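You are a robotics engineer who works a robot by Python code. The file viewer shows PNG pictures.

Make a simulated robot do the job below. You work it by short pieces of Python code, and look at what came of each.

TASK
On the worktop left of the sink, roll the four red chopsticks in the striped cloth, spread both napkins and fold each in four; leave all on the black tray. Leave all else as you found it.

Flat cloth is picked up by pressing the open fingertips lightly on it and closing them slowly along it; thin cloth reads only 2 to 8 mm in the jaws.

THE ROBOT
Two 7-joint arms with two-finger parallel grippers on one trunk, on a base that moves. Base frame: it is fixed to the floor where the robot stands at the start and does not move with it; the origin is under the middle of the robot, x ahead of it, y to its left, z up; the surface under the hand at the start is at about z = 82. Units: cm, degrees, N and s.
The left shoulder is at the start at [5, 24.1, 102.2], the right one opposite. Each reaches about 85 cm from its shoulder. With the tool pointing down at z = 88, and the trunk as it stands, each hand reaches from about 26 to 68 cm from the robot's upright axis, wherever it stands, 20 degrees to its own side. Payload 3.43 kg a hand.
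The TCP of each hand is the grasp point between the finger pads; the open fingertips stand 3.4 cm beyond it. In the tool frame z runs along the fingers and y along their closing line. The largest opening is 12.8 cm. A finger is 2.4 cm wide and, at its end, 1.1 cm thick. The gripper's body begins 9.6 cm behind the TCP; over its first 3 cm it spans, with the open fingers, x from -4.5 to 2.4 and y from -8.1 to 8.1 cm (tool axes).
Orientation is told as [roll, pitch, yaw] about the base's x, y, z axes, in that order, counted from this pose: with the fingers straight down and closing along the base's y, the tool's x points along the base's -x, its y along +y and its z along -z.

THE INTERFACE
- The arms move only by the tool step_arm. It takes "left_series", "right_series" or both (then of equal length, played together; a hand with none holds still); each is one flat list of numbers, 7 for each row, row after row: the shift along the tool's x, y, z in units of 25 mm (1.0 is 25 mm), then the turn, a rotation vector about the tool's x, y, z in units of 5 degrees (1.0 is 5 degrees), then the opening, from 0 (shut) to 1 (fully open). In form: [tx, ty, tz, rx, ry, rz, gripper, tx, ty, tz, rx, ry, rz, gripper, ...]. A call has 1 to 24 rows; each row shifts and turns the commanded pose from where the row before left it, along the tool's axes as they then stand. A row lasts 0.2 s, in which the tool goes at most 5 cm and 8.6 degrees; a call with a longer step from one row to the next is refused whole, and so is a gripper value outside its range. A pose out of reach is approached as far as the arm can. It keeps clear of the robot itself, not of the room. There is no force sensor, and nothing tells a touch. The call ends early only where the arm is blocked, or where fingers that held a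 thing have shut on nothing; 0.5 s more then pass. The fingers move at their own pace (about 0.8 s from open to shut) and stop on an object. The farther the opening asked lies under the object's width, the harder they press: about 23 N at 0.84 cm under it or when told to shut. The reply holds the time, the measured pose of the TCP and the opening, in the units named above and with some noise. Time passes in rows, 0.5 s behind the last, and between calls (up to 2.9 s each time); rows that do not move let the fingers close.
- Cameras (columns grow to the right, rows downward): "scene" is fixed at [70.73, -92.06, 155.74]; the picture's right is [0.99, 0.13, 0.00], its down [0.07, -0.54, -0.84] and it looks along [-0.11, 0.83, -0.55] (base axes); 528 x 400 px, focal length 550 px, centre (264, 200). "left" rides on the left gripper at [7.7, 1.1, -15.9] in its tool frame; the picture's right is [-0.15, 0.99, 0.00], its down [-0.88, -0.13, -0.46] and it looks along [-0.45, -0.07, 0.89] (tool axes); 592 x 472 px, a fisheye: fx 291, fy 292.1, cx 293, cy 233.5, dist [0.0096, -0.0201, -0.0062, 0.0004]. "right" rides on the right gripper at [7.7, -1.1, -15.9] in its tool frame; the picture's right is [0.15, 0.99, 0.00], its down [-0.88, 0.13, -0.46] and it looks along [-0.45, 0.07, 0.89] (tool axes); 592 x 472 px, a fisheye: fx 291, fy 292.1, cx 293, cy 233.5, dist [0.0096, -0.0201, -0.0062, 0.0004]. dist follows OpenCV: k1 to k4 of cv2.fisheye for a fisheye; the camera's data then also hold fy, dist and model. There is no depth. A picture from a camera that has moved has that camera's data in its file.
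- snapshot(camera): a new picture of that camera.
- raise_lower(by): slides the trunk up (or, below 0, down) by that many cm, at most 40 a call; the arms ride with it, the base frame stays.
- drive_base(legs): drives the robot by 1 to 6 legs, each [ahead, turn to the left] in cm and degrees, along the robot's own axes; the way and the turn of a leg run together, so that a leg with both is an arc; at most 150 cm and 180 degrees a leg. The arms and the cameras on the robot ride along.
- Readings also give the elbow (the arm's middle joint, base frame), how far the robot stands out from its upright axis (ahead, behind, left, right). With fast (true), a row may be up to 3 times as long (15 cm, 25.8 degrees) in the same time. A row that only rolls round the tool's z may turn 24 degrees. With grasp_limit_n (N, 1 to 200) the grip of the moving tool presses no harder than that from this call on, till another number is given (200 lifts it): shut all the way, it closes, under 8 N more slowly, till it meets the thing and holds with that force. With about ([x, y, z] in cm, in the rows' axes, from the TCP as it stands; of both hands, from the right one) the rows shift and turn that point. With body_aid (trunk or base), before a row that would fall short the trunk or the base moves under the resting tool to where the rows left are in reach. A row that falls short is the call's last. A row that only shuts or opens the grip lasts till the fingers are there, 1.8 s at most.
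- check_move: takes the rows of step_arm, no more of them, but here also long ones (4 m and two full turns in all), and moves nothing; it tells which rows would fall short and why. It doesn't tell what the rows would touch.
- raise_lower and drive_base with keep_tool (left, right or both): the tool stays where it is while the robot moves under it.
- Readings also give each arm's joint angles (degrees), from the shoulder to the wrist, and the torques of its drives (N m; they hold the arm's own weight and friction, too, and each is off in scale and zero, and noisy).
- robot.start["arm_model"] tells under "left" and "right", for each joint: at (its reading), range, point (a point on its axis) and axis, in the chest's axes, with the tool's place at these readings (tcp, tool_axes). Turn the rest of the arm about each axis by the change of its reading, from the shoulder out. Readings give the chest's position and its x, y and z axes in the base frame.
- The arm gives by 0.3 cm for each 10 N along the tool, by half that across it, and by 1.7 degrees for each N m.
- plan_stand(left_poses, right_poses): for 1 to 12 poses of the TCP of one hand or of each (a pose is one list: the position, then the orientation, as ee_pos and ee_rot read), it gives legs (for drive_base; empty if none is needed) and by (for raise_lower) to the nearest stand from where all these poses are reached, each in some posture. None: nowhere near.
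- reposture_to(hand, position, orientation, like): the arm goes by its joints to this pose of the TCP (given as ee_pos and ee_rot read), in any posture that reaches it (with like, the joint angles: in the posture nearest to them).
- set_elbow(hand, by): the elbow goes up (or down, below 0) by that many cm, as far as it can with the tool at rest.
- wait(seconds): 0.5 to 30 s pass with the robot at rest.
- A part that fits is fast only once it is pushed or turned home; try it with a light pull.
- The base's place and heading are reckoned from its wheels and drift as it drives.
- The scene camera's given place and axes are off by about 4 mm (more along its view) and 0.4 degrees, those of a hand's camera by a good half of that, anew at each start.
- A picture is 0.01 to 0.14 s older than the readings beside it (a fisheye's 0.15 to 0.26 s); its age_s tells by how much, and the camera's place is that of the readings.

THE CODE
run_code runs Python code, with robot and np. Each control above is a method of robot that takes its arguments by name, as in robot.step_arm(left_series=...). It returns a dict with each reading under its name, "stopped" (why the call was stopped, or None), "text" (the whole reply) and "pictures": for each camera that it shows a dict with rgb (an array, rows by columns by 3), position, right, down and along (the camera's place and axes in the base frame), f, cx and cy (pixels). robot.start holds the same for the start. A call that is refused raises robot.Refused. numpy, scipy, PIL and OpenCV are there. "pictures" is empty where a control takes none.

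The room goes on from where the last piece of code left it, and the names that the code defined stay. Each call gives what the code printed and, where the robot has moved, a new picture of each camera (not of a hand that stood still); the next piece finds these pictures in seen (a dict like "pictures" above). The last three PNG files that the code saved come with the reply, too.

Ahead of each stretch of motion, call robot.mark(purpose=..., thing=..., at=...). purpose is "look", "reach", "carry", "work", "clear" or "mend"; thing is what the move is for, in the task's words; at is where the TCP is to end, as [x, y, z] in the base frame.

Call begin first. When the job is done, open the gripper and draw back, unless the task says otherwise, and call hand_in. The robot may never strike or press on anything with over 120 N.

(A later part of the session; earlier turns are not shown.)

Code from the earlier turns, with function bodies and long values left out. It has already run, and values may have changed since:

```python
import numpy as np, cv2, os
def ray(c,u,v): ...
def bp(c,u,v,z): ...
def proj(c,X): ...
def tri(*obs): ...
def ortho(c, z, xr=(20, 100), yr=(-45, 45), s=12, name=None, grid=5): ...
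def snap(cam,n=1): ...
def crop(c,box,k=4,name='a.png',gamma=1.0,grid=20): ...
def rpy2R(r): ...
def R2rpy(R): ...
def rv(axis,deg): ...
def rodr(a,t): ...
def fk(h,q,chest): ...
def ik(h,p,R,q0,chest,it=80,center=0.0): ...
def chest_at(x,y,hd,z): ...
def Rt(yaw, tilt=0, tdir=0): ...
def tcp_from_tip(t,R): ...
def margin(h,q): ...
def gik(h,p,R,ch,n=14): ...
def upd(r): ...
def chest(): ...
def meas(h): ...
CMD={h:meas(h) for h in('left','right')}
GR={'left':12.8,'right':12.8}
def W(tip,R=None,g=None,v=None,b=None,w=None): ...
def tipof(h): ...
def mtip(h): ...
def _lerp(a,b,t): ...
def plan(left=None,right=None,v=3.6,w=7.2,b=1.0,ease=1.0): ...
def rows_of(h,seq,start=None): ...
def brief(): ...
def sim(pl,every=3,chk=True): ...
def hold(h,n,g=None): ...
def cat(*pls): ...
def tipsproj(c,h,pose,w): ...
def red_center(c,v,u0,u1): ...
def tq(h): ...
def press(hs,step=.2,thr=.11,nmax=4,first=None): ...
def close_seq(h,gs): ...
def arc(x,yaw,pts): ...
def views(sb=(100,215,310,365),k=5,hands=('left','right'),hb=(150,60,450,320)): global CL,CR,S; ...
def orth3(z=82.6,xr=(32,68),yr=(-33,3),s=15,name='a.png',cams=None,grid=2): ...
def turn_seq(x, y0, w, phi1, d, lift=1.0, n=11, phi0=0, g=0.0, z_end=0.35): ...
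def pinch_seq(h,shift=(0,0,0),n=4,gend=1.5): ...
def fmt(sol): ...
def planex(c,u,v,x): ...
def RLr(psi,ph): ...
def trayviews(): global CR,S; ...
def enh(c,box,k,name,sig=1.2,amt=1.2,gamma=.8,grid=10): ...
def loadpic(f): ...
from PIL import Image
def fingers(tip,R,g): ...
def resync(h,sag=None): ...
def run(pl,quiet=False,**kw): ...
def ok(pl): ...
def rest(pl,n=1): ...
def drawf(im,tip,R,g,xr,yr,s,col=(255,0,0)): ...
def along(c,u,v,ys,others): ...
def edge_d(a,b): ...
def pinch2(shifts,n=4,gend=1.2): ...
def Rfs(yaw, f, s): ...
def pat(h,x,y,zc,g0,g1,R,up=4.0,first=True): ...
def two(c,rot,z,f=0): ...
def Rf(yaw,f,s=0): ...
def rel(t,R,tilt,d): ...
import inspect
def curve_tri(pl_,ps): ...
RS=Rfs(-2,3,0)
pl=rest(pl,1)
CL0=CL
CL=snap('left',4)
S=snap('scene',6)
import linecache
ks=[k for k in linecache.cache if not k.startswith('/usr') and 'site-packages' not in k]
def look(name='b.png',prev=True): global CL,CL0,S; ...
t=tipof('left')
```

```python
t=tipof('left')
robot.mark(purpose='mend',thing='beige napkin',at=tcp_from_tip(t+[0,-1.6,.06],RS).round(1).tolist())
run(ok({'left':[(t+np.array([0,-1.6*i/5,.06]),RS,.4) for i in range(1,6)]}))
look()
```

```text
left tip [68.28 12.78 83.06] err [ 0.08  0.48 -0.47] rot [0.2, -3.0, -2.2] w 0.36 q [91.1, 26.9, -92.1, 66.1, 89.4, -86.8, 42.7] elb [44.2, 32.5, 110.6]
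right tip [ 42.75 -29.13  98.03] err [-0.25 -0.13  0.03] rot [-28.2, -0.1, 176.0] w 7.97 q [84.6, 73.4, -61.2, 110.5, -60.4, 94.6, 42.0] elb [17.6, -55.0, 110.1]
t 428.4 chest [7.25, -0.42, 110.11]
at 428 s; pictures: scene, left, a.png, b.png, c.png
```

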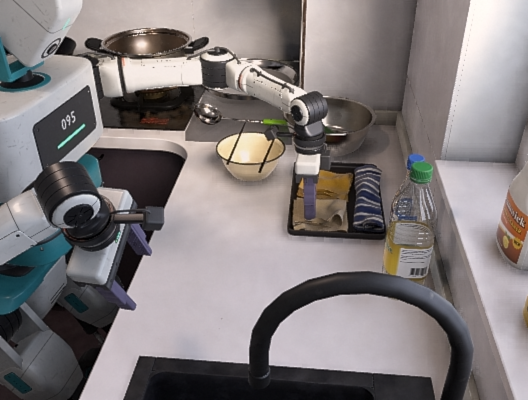

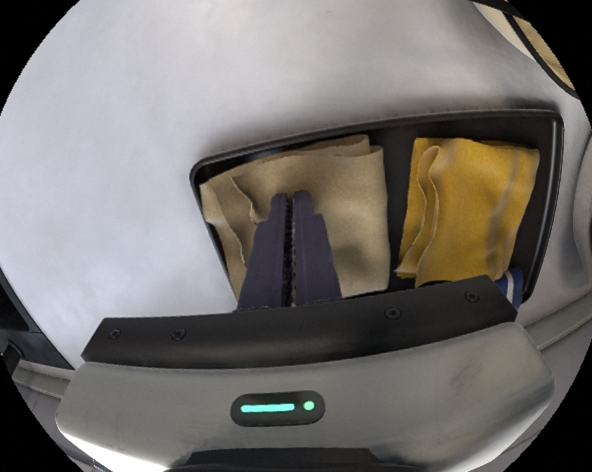

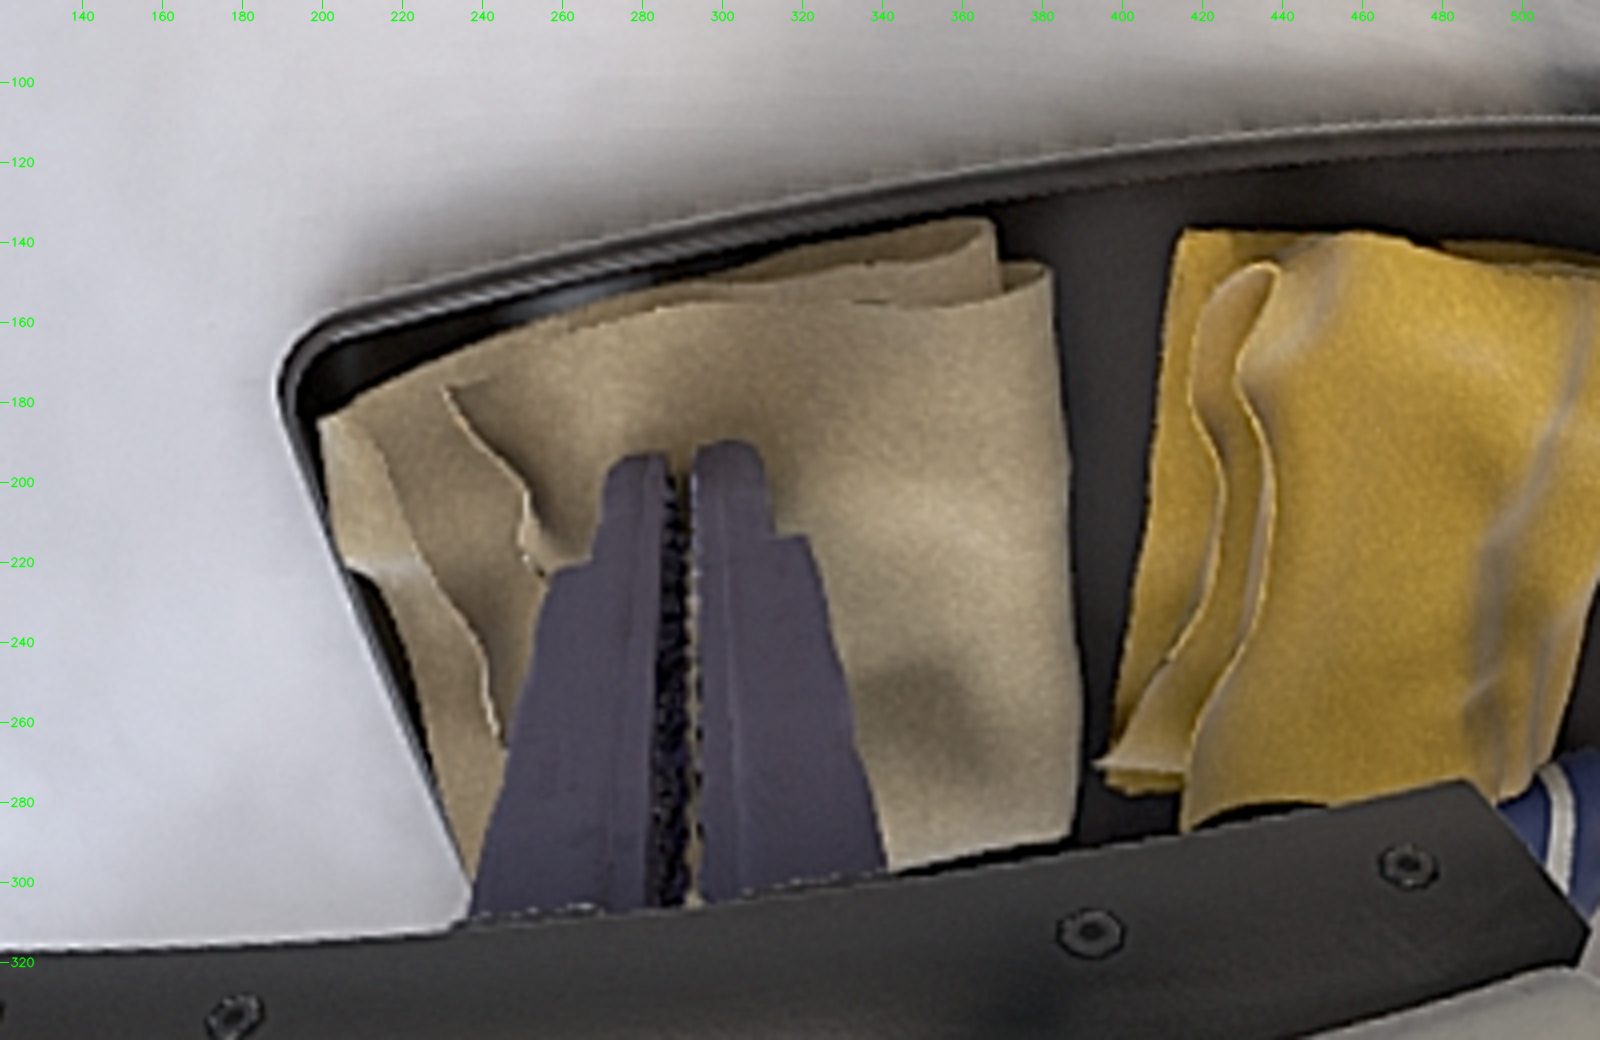

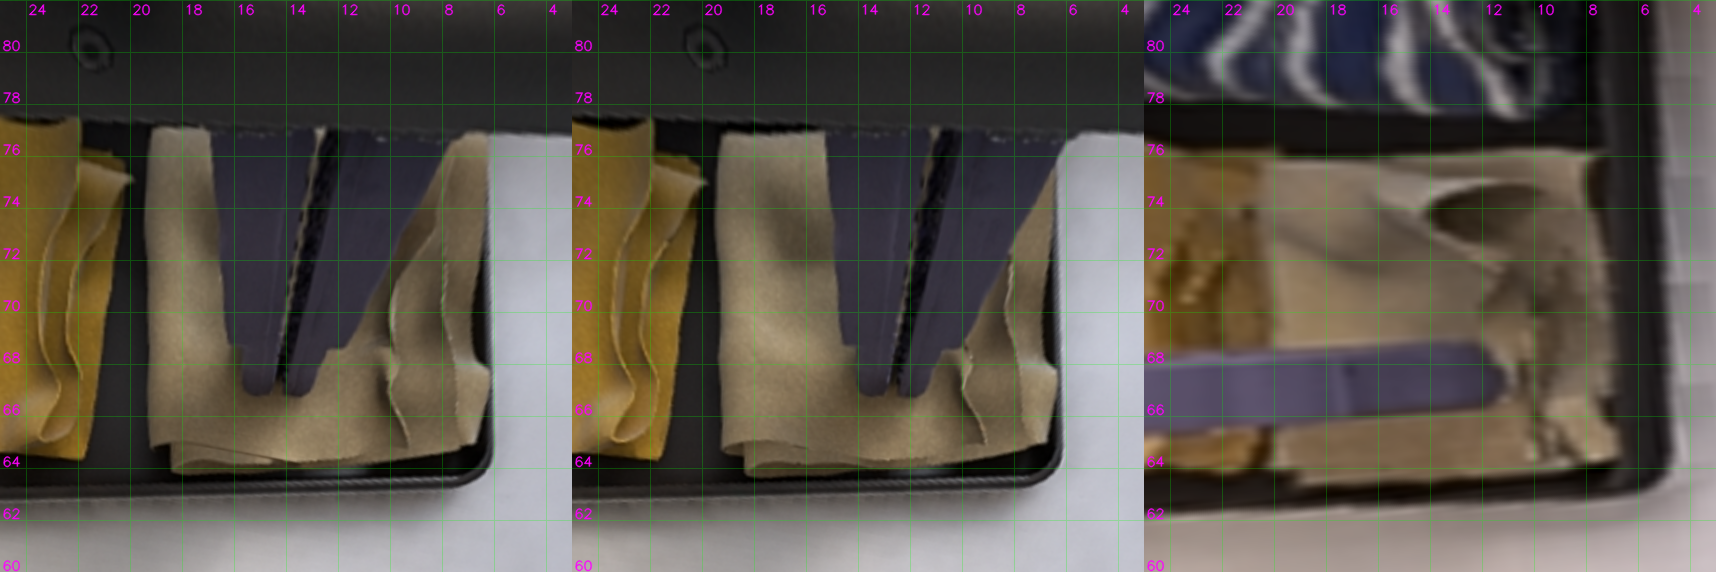

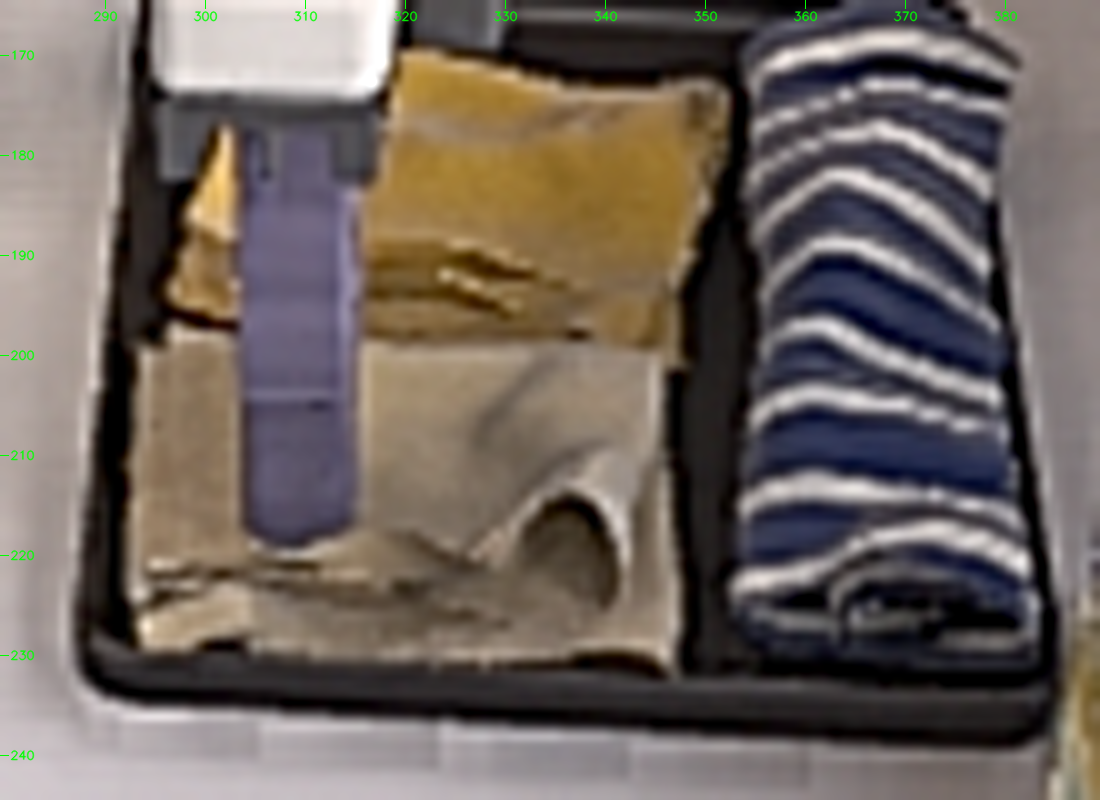

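```python
t=tipof('left')
RF=Rfs(-2,8,0)
L=[(np.array([t[0],t[1],83.08]),RS,.4)]*2
keep=(dict(CMD),dict(GR))
CMD['left']=(tcp_from_tip(L[-1][0],RS),RS)
p2=plan(left=[W((68.3,12.4,85.2),g=.6,v=1.8),W((69.8,13.4,87.6),Rfs(-2,5,0),g=4.5,v=1.8),W((71.6,13.8,88.0),RF,g=7.0,v=1.8)])
CMD.update(keep[0]);GR.update(keep[1])
pl={'left':L+p2['left']}
sim(pl,3)
robot.mark(purpose='work',thing='beige napkin',at=tcp_from_tip(np.array([75.3,13.8,83.2]),RF).round(1).tolist())
run(ok(pl))
look()
```

```text
left 2 [68.2 12.3 84. ] [ 92.  26. -91.  66.  89. -88.  43.] 0.0 elb [ 44.  32. 111.] wr [ 67.  12. 111.]
left 5 [70.8 13.6 87.8] [ 95.  27. -91.  63.  89. -88.  40.] 0.0 elb [ 44.  32. 113.] wr [ 68.  14. 115.]
left 6 [71.6 13.8 88. ] [ 95.  27. -91.  62.  88. -88.  40.] 0.0 elb [ 44.  32. 113.] wr [ 68.  14. 115.]
left 7 rows; min margin 26 max err 0.0
every row is in reach
left tip [71.68 14.27 87.64] err [ 0.08  0.47 -0.36] rot [0.2, -7.8, -2.1] w 7.0 q [95.3, 26.8, -91.7, 62.2, 88.8, -86.9, 38.9] elb [44.1, 32.5, 112.8]
right tip [ 42.74 -29.13  98.04] err [-0.26 -0.13  0.04] rot [-28.2, -0.1, 176.0] w 7.97 q [84.5, 73.5, -61.2, 110.5, -60.5, 94.5, 41.9] elb [17.5, -55.0, 110.1]
t 430.2 chest [7.25, -0.41, 110.18]
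at 430 s; pictures: scene, left, a.png, b.png, c.png
```

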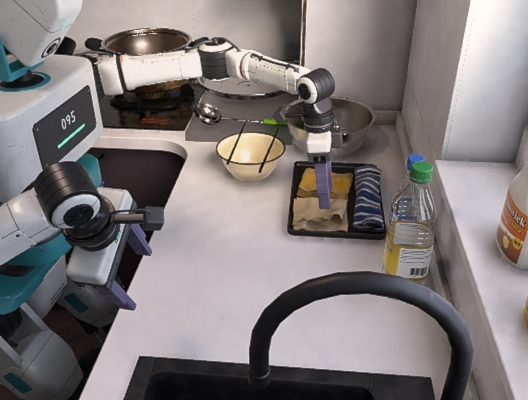

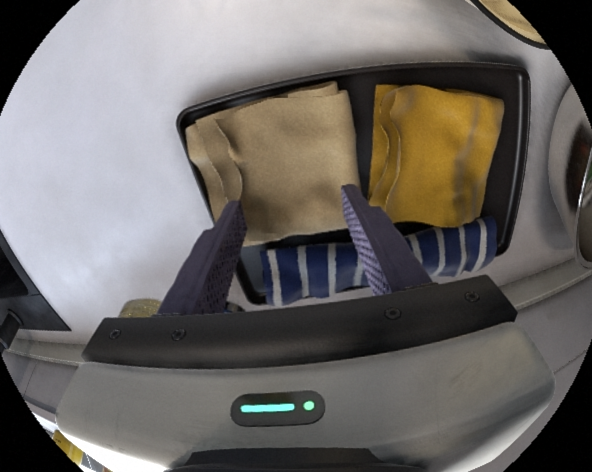

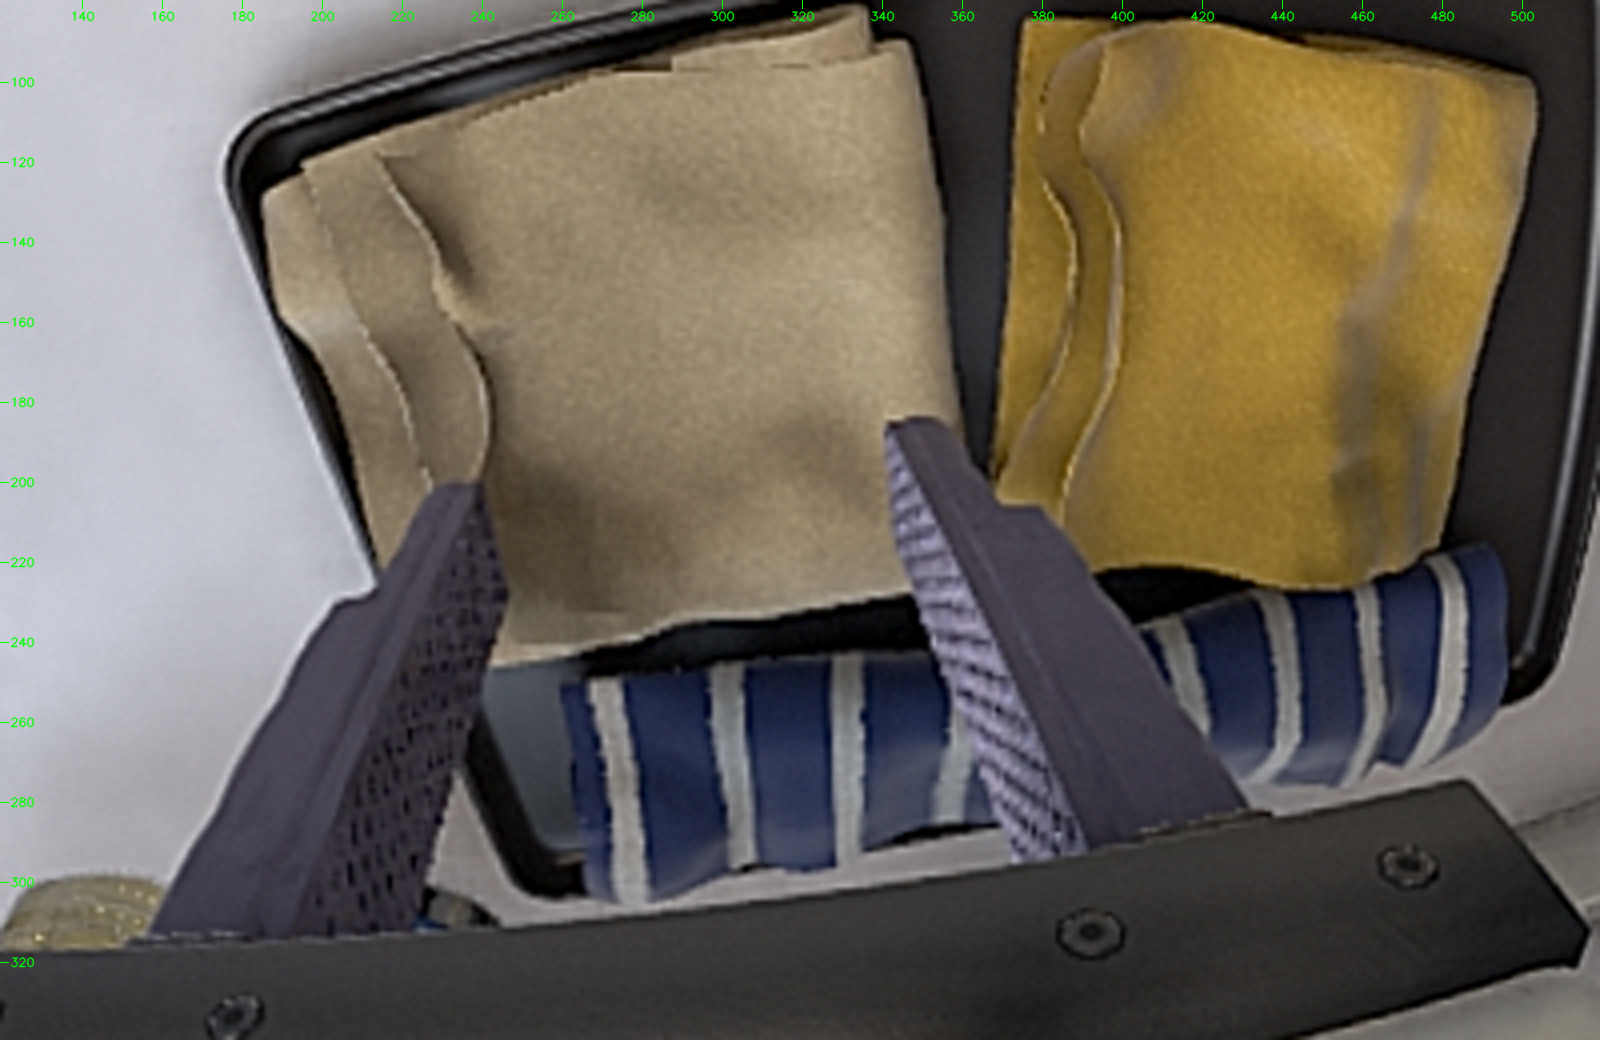

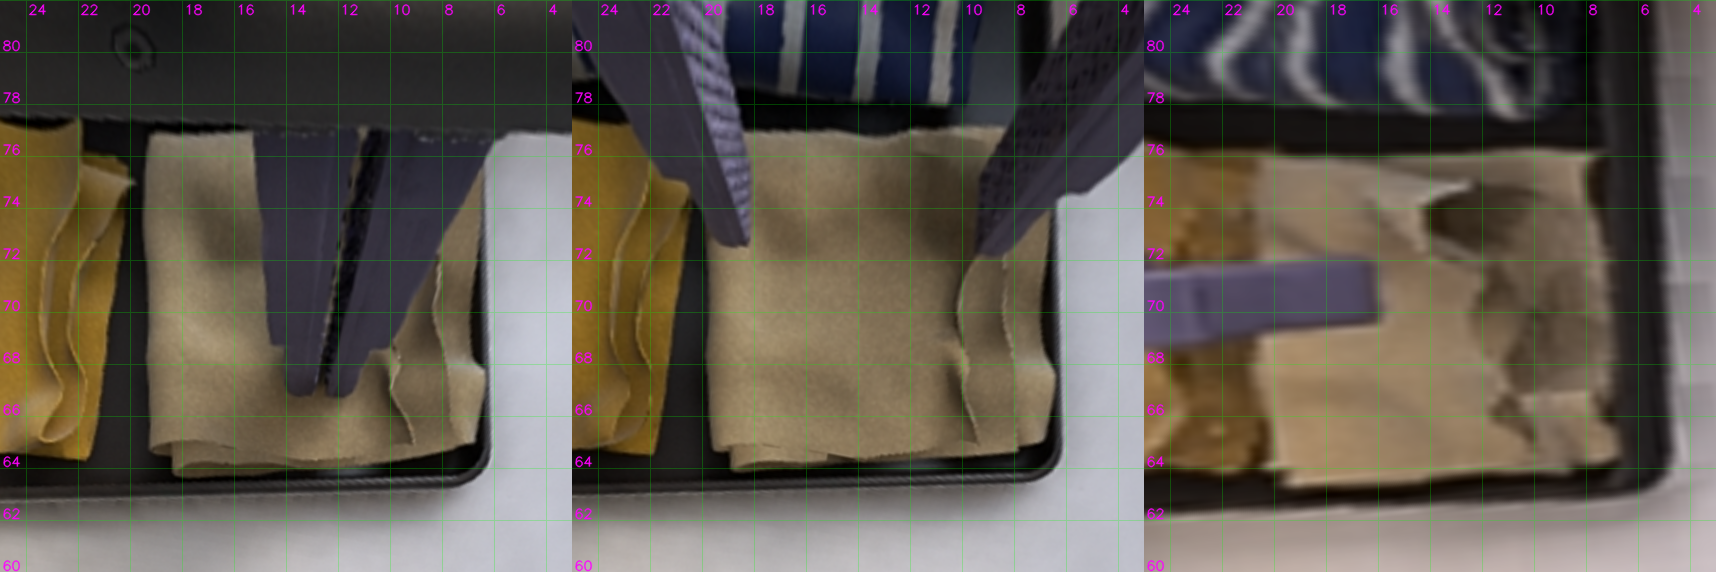

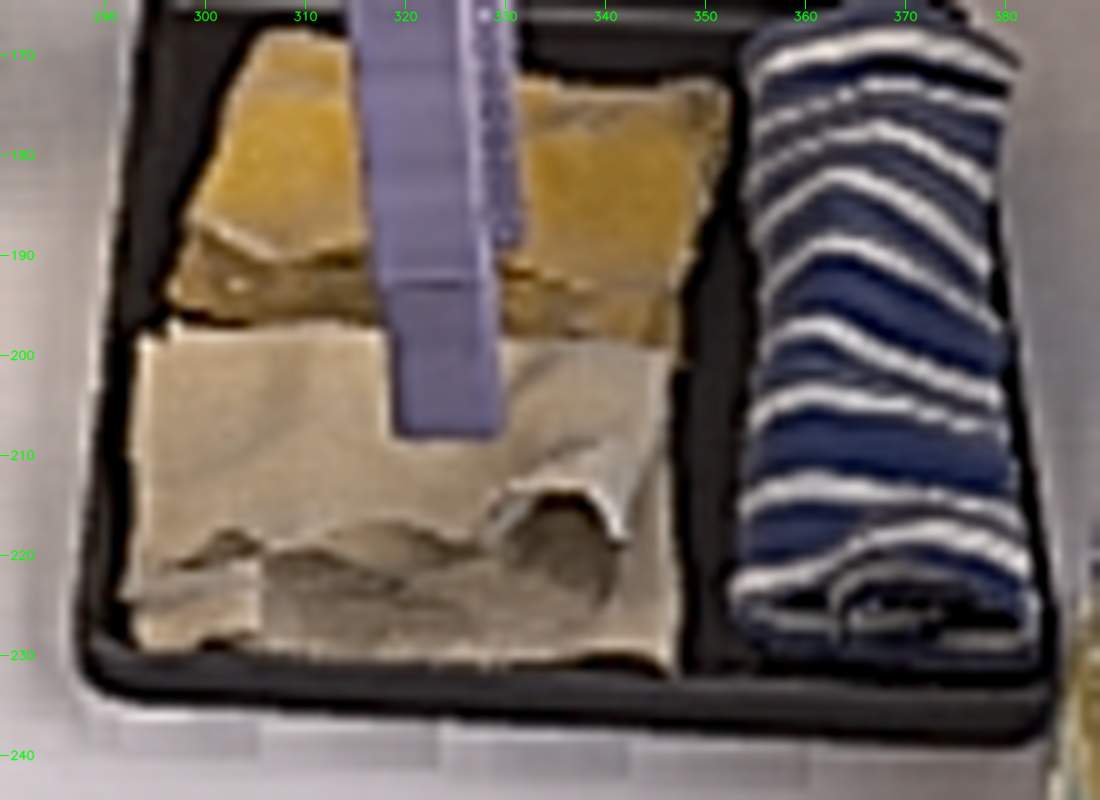

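```python
RF=Rfs(-2,6,0)
pl=rest(plan(left=[W((73.7,13.8,85.9),Rfs(-2,7,0),v=1.5),W((75.0,13.8,84.1),RF,v=1.2),W((75.2,13.8,83.14),v=.55,b=0)]),2)
sim(pl,3)
ok(pl)
keep=(dict(CMD),dict(GR))
CMD['left']=(tcp_from_tip(pl['left'][-1][0],RF),RF)
p2=plan(left=[W((75.0,13.8,85.5),v=1.8),W((72.5,14.0,88.5),Rfs(-2,6,0),v=2.2)])
CMD.update(keep[0]);GR.update(keep[1])
run(pl)
run(ok(p2))
look()
```

```text
left 2 [73.9 13.8 85.6] [ 92.  21. -90.  50.  88. -86.  33.] 0.0 elb [ 45.  29. 111.] wr [ 71.  14. 112.]
left 5 [75.1 13.8 83.4] [ 89.  17. -88.  41.  85. -85.  28.] 0.0 elb [ 45.  27. 110.] wr [ 72.  14. 110.]
left 8 [75.2 13.8 83.1] [ 89.  17. -86.  41.  84. -86.  28.] 0.0 elb [ 45.  27. 110.] wr [ 72.  14. 110.]
left 9 rows; min margin 28 max err 0.0
every row is in reach
left tip [75.26 14.18 82.92] err [ 0.06  0.38 -0.22] rot [0.1, -5.9, -2.2] w 6.99 q [90.0, 16.8, -91.2, 40.3, 88.2, -84.0, 27.2] elb [45.4, 27.1, 110.1]
right tip [ 42.7  -29.14  98.03] err [-0.3  -0.14  0.03] rot [-28.2, -0.1, 176.0] w 7.97 q [84.5, 73.5, -61.2, 110.5, -60.5, 94.5, 41.9] elb [17.5, -55.0, 110.1]
t 432.2 chest [7.2, -0.43, 110.18]
left tip [72.58 14.51 88.06] err [ 0.08  0.51 -0.44] rot [0.1, -6.0, -2.0] w 7.0 q [95.5, 23.6, -91.5, 54.6, 90.3, -88.7, 34.5] elb [44.5, 30.8, 112.9]
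right tip [ 42.74 -29.13  98.03] err [-0.26 -0.13  0.03] rot [-28.2, -0.1, 176.0] w 7.97 q [84.5, 73.5, -61.2, 110.5, -60.4, 94.5, 41.9] elb [17.5, -55.0, 110.1]
t 433.6 chest [7.24, -0.41, 110.18]
at 434 s; pictures: scene, left, a.png, b.png, c.png
```

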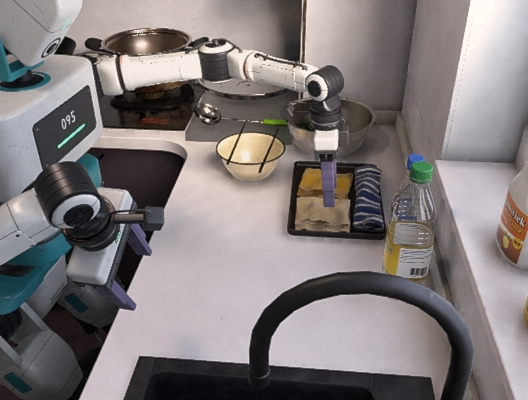

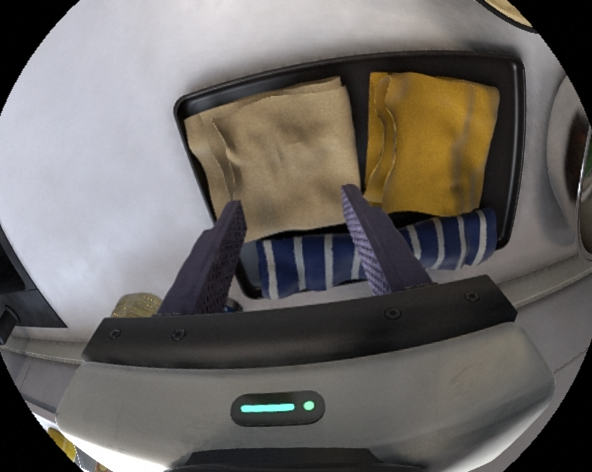

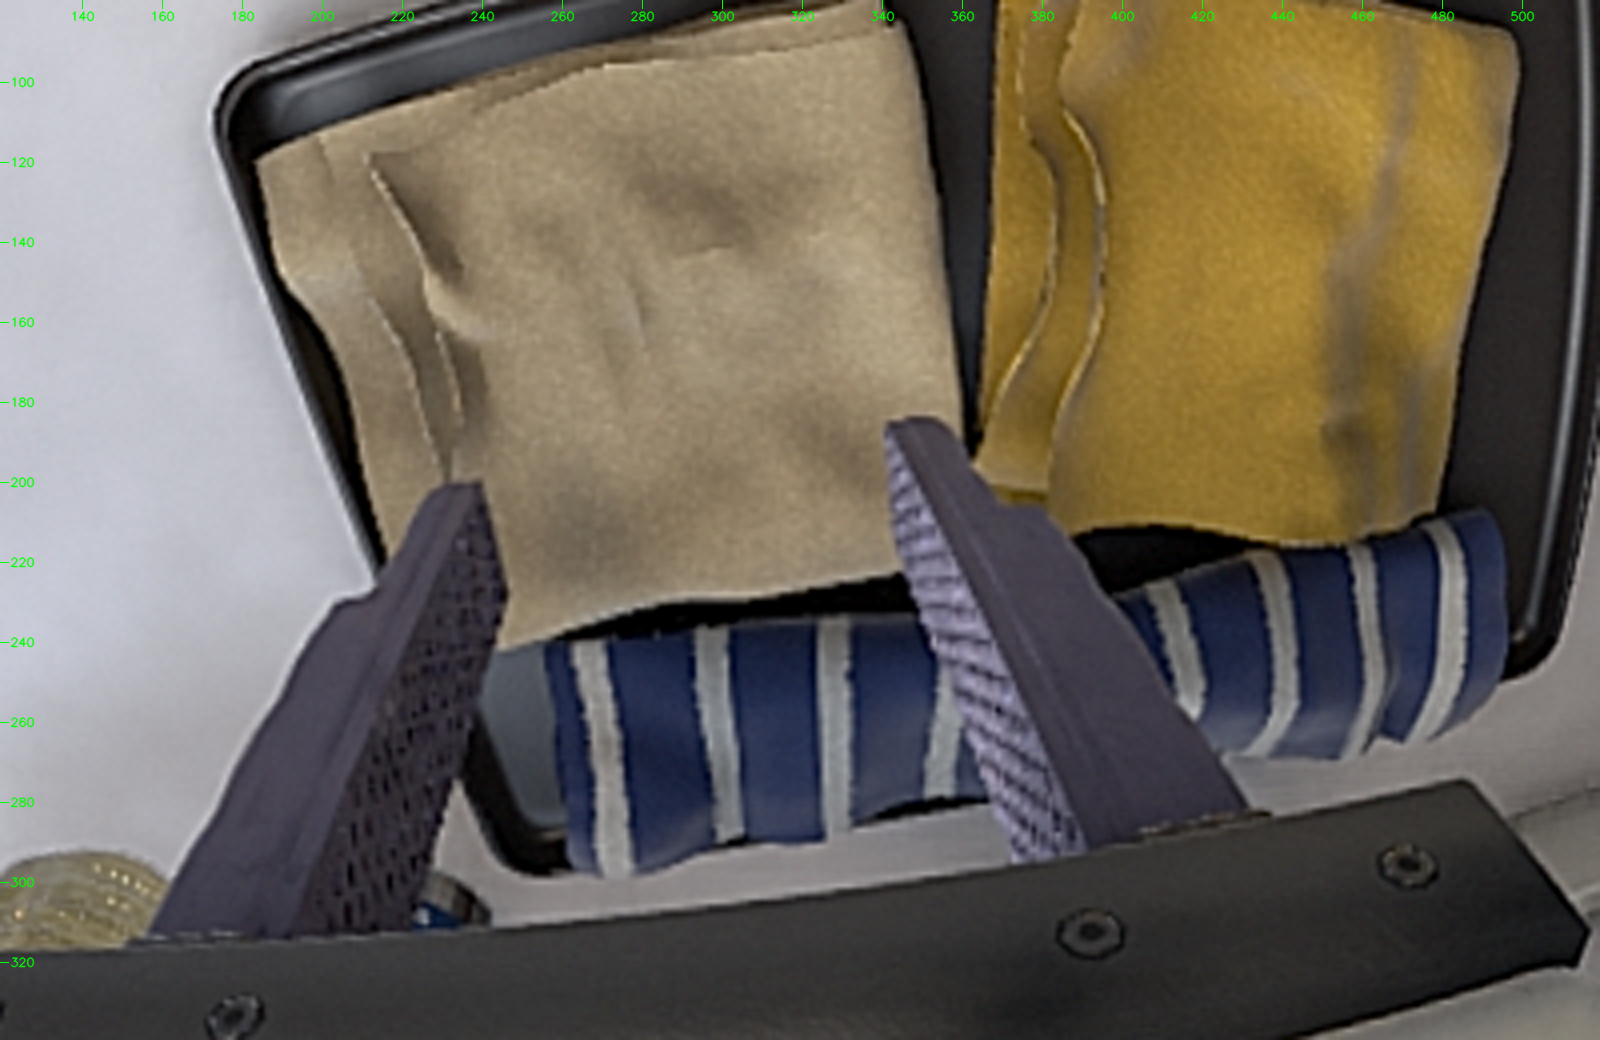

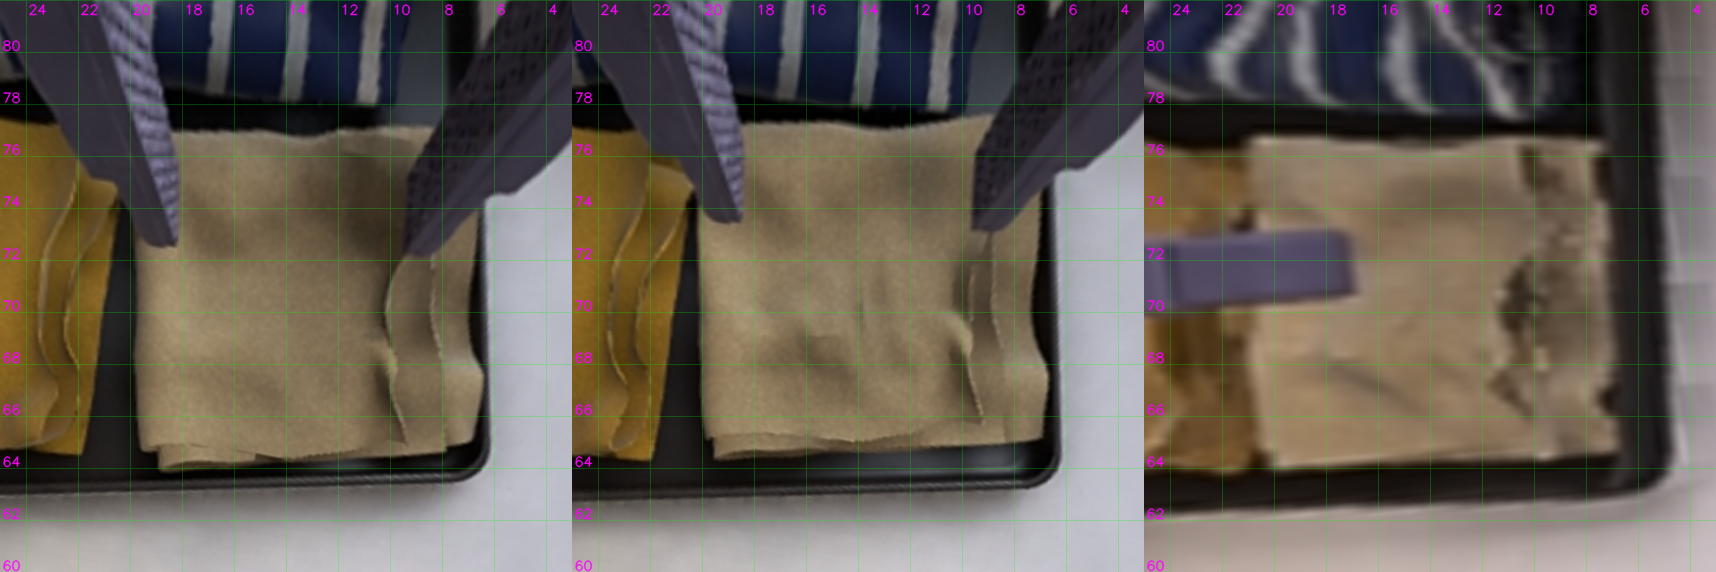

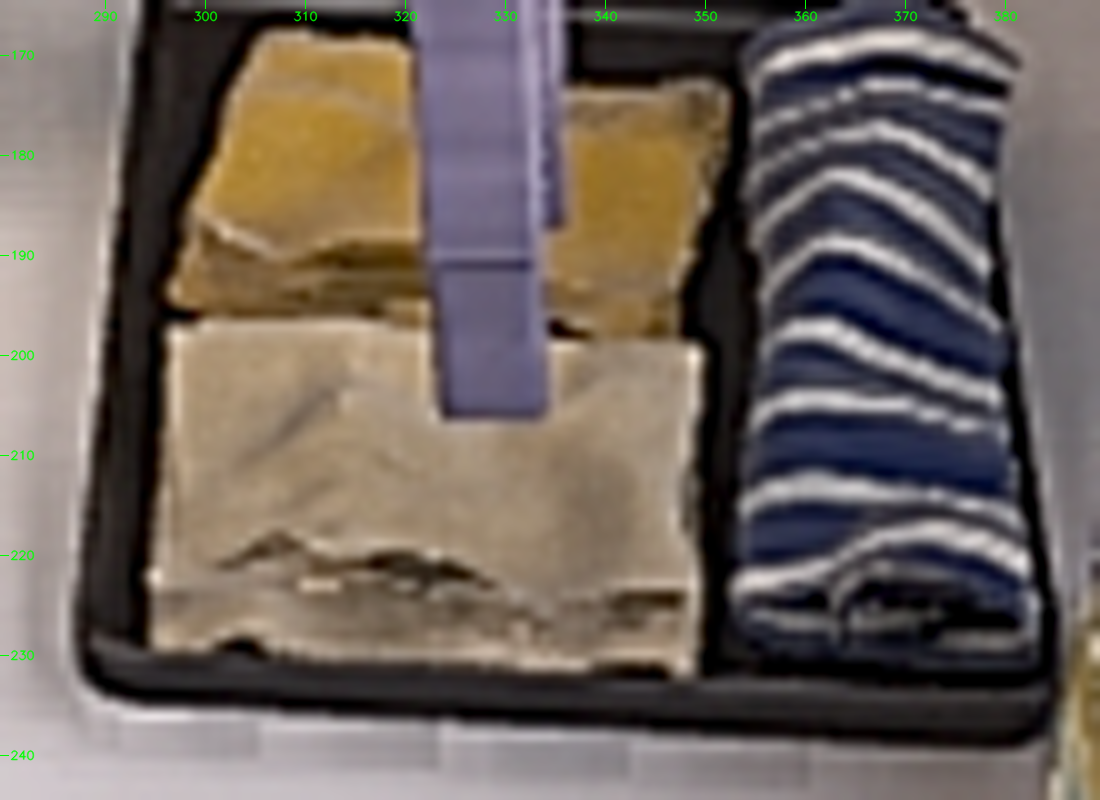

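```python
CL=snap('left',8);S=snap('scene',12)
enh(CL,(160,40,540,320),4,'a.png',grid=20,gamma=.7)
enh(S,(275,150,400,250),10,'b.png',gamma=.7)
S0=robot.start['pictures']['scene']
Image.fromarray(np.hstack([S0['rgb'],S['rgb']])).resize((1848,700),Image.BICUBIC).save('c.png')
```

```text
at 434 s; pictures: a.png, b.png, c.png
```

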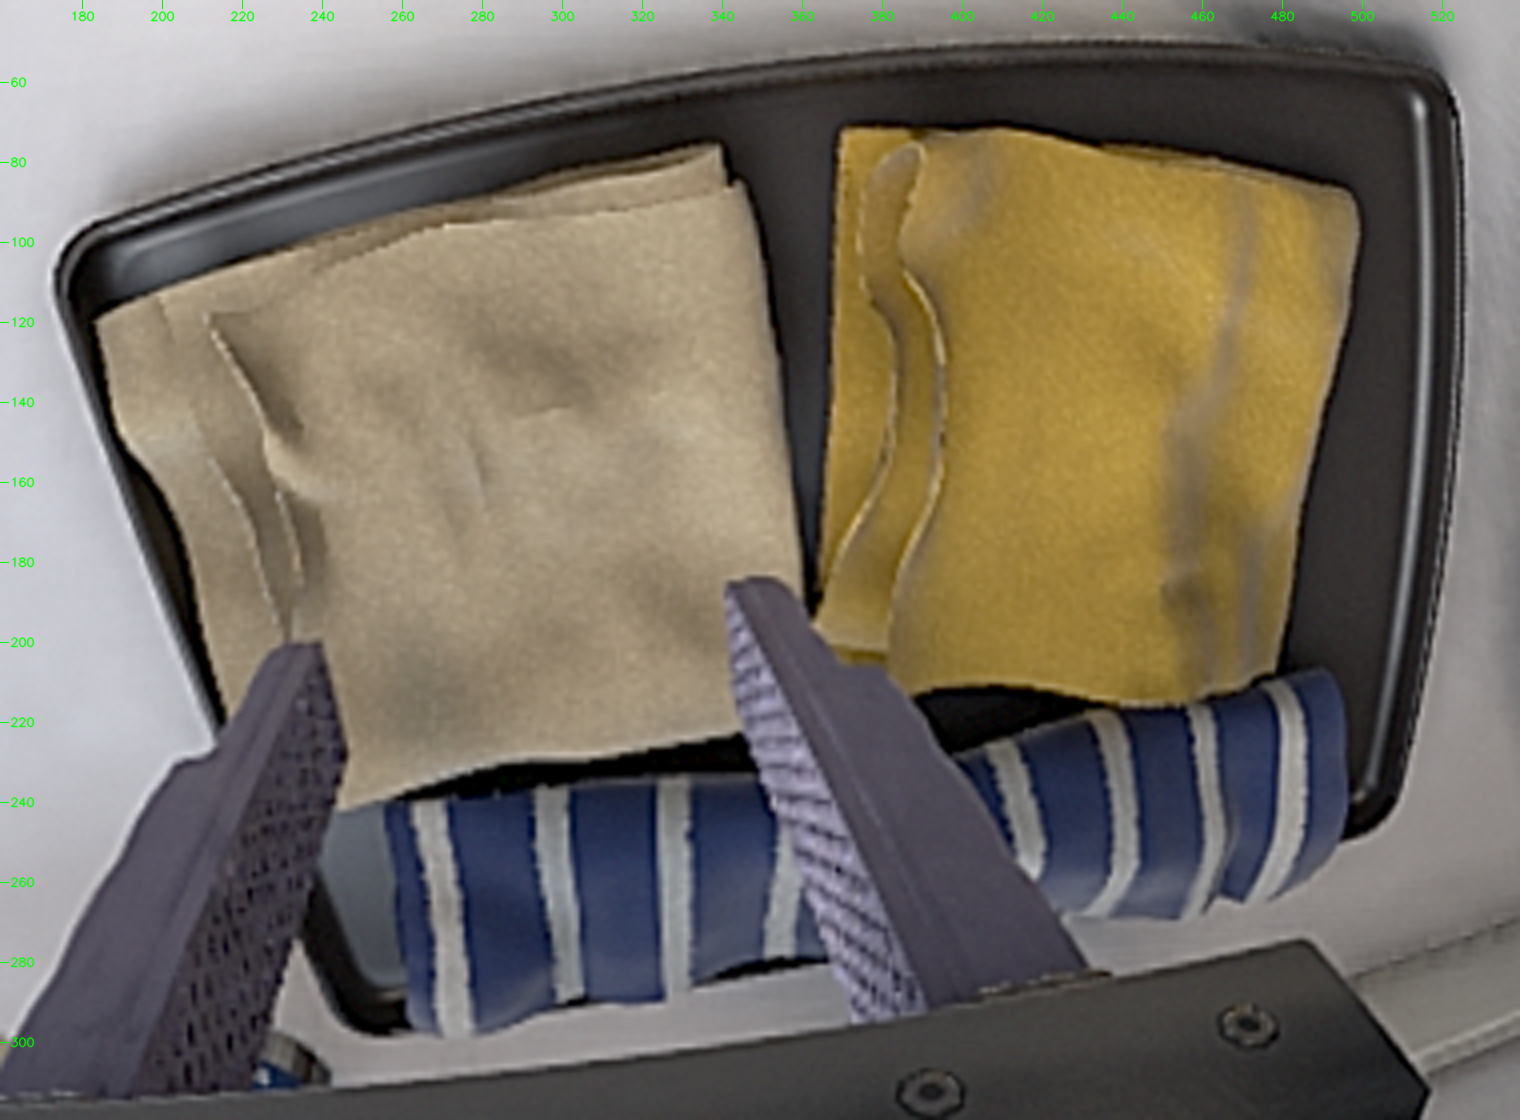

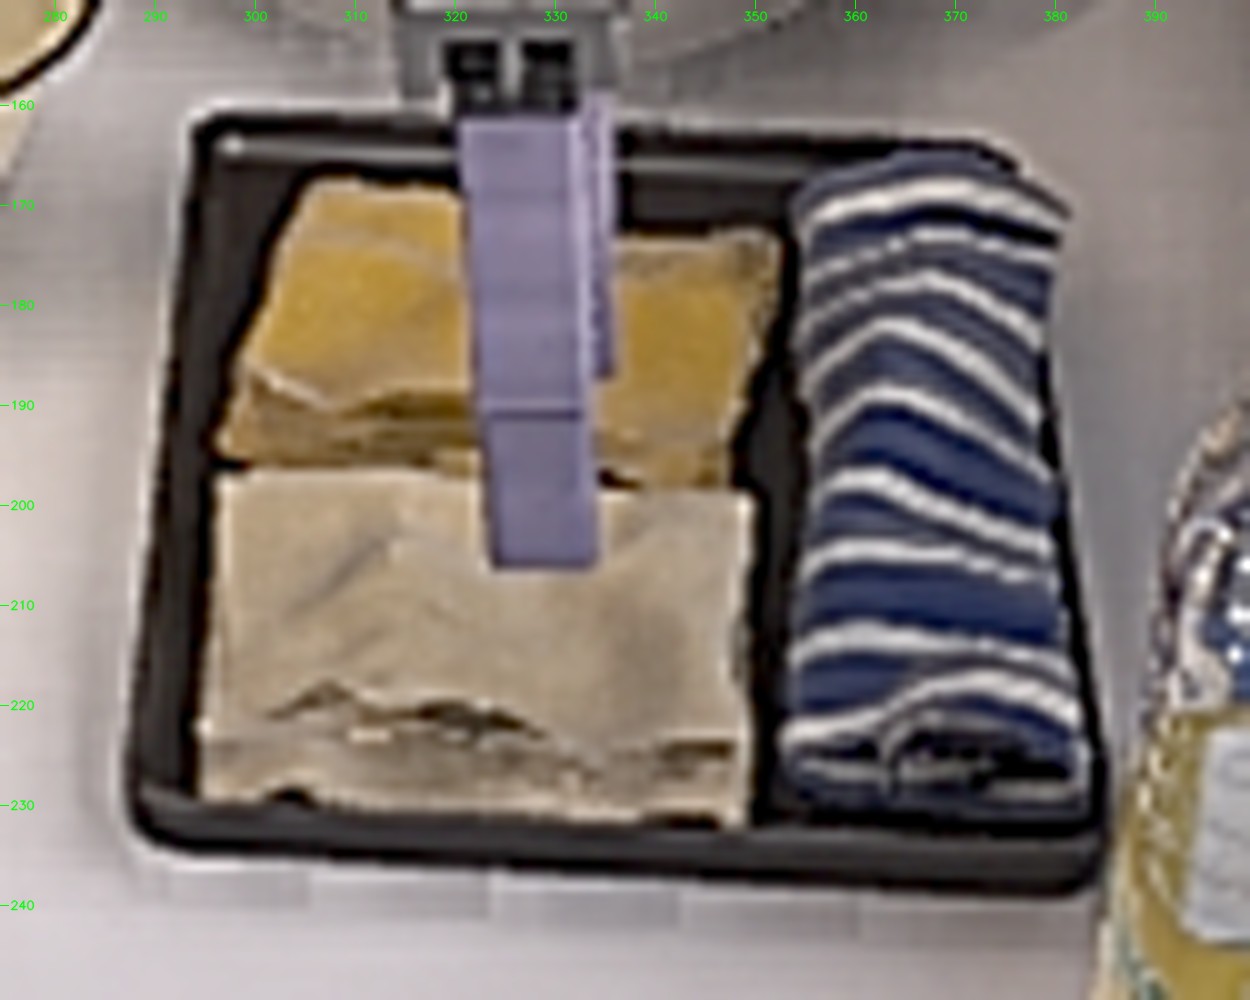

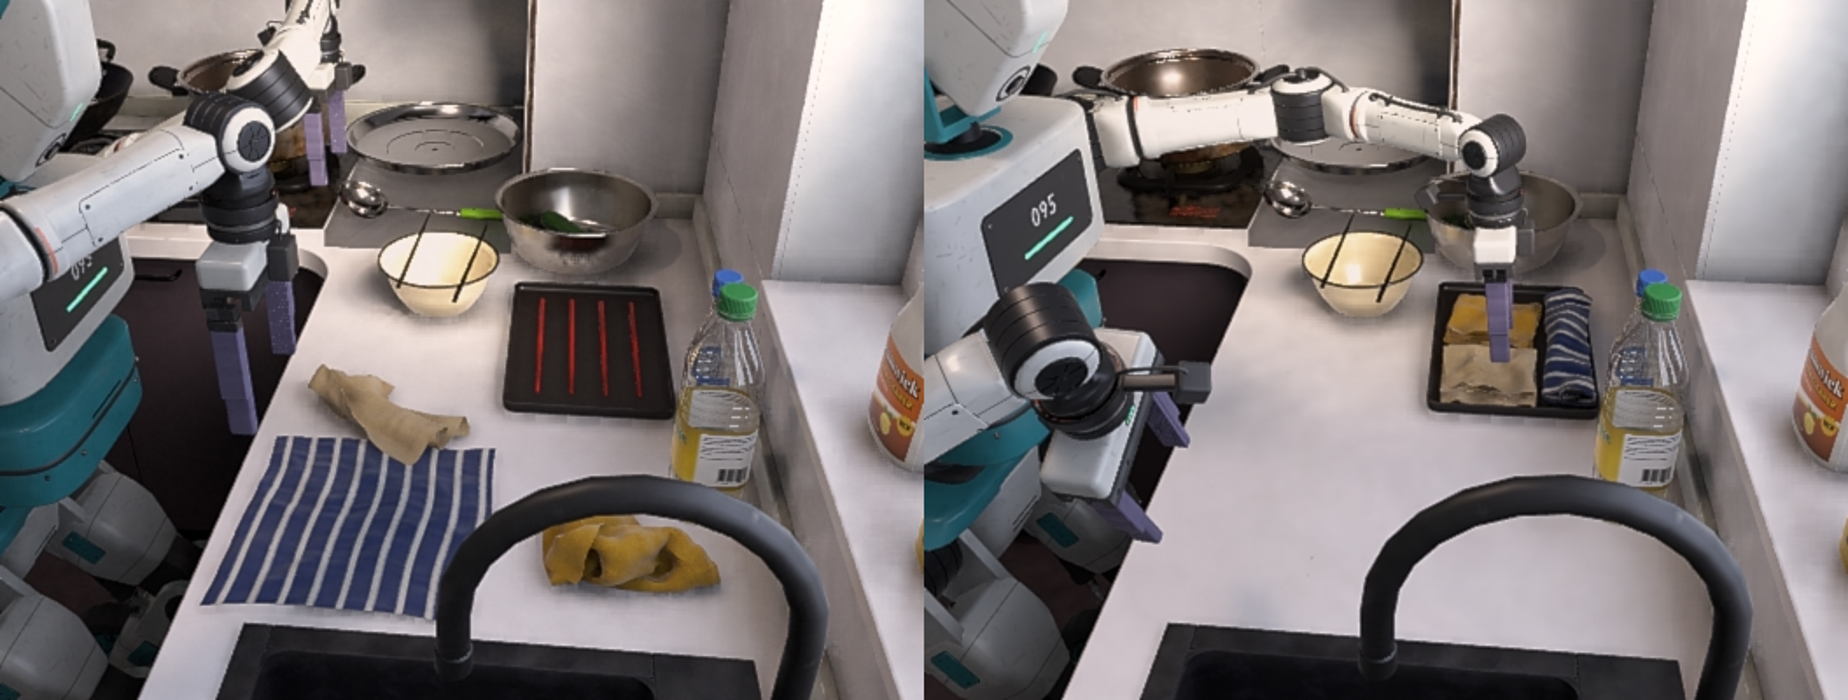

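```python
RE=Rfs(-2,2,0)
pl=plan(left=[W((69,13,95),Rfs(-2,6,0),g=9.5,v=3.0,b=1.5),W((45,8,101),RE,g=12.8)],right=[W(None,g=10),W(None,g=12.8)])
sim(pl,4)
robot.mark(purpose='clear',thing='beige napkin',at=tcp_from_tip(np.array([45,8,101.]),RE).round(1).tolist())
run(ok(pl))
S=snap('scene',12)
enh(S,(275,150,400,250),10,'b.png',gamma=.7)
d=np.abs(cv2.GaussianBlur(S['rgb'].astype(np.float32),(0,0),1)-cv2.GaussianBlur(S0['rgb'].astype(np.float32),(0,0),1)).max(-1)
Image.fromarray(np.hstack([S['rgb'],np.repeat(np.clip(d*3,0,255).astype(np.uint8)[...,None],3,-1)])).resize((1848,700),Image.BICUBIC).save('c.png')
```

```text
left 3 [66.1 12.4 95.7] [105.  29. -91.  73.  96. -96.  47.] 0.0 elb [ 43.  34. 117.] wr [ 63.  12. 123.]
left 7 [53.1  9.7 99. ] [115.  36. -93. 100. 109. -97.  68.] 0.0 elb [ 40.  37. 121.] wr [ 52.  10. 126.]
left 10 [ 45.   8. 101.] [121.  36. -92. 112. 118. -96.  81.] 0.0 elb [ 39.  37. 124.] wr [ 44.   8. 128.]
left 11 rows; min margin 18 max err 0.0
right 3 [ 43. -29.  98.] [ 90.  74. -68. 110. -60.  93.  41.] 0.0 elb [ 17. -55. 111.] wr [ 42. -42. 122.]
right 7 [ 43. -29.  98.] [ 94.  74. -72. 110. -59.  92.  41.] 0.0 elb [ 17. -55. 111.] wr [ 42. -42. 122.]
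right 10 [ 43. -29.  98.] [ 96.  74. -75. 110. -59.  91.  40.] 0.0 elb [ 17. -55. 112.] wr [ 42. -42. 122.]
right 11 rows; min margin 21 max err 0.0
every row is in reach
left tip [ 45.11   8.52 100.68] err [ 0.11  0.52 -0.32] rot [0.0, -2.3, -1.8] w 12.63 q [112.2, 36.3, -81.3, 112.5, 113.1, -102.3, 83.7] elb [40.2, 37.4, 120.3]
right tip [ 42.76 -29.12  98.04] err [-0.24 -0.12  0.04] rot [-28.0, -0.2, 176.0] w 12.6 q [84.6, 73.2, -61.2, 110.4, -60.5, 94.8, 42.1] elb [17.6, -55.0, 110.1]
t 436.3 chest [7.25, -0.41, 110.13]
at 436 s; pictures: scene, right, left, b.png, c.png
```

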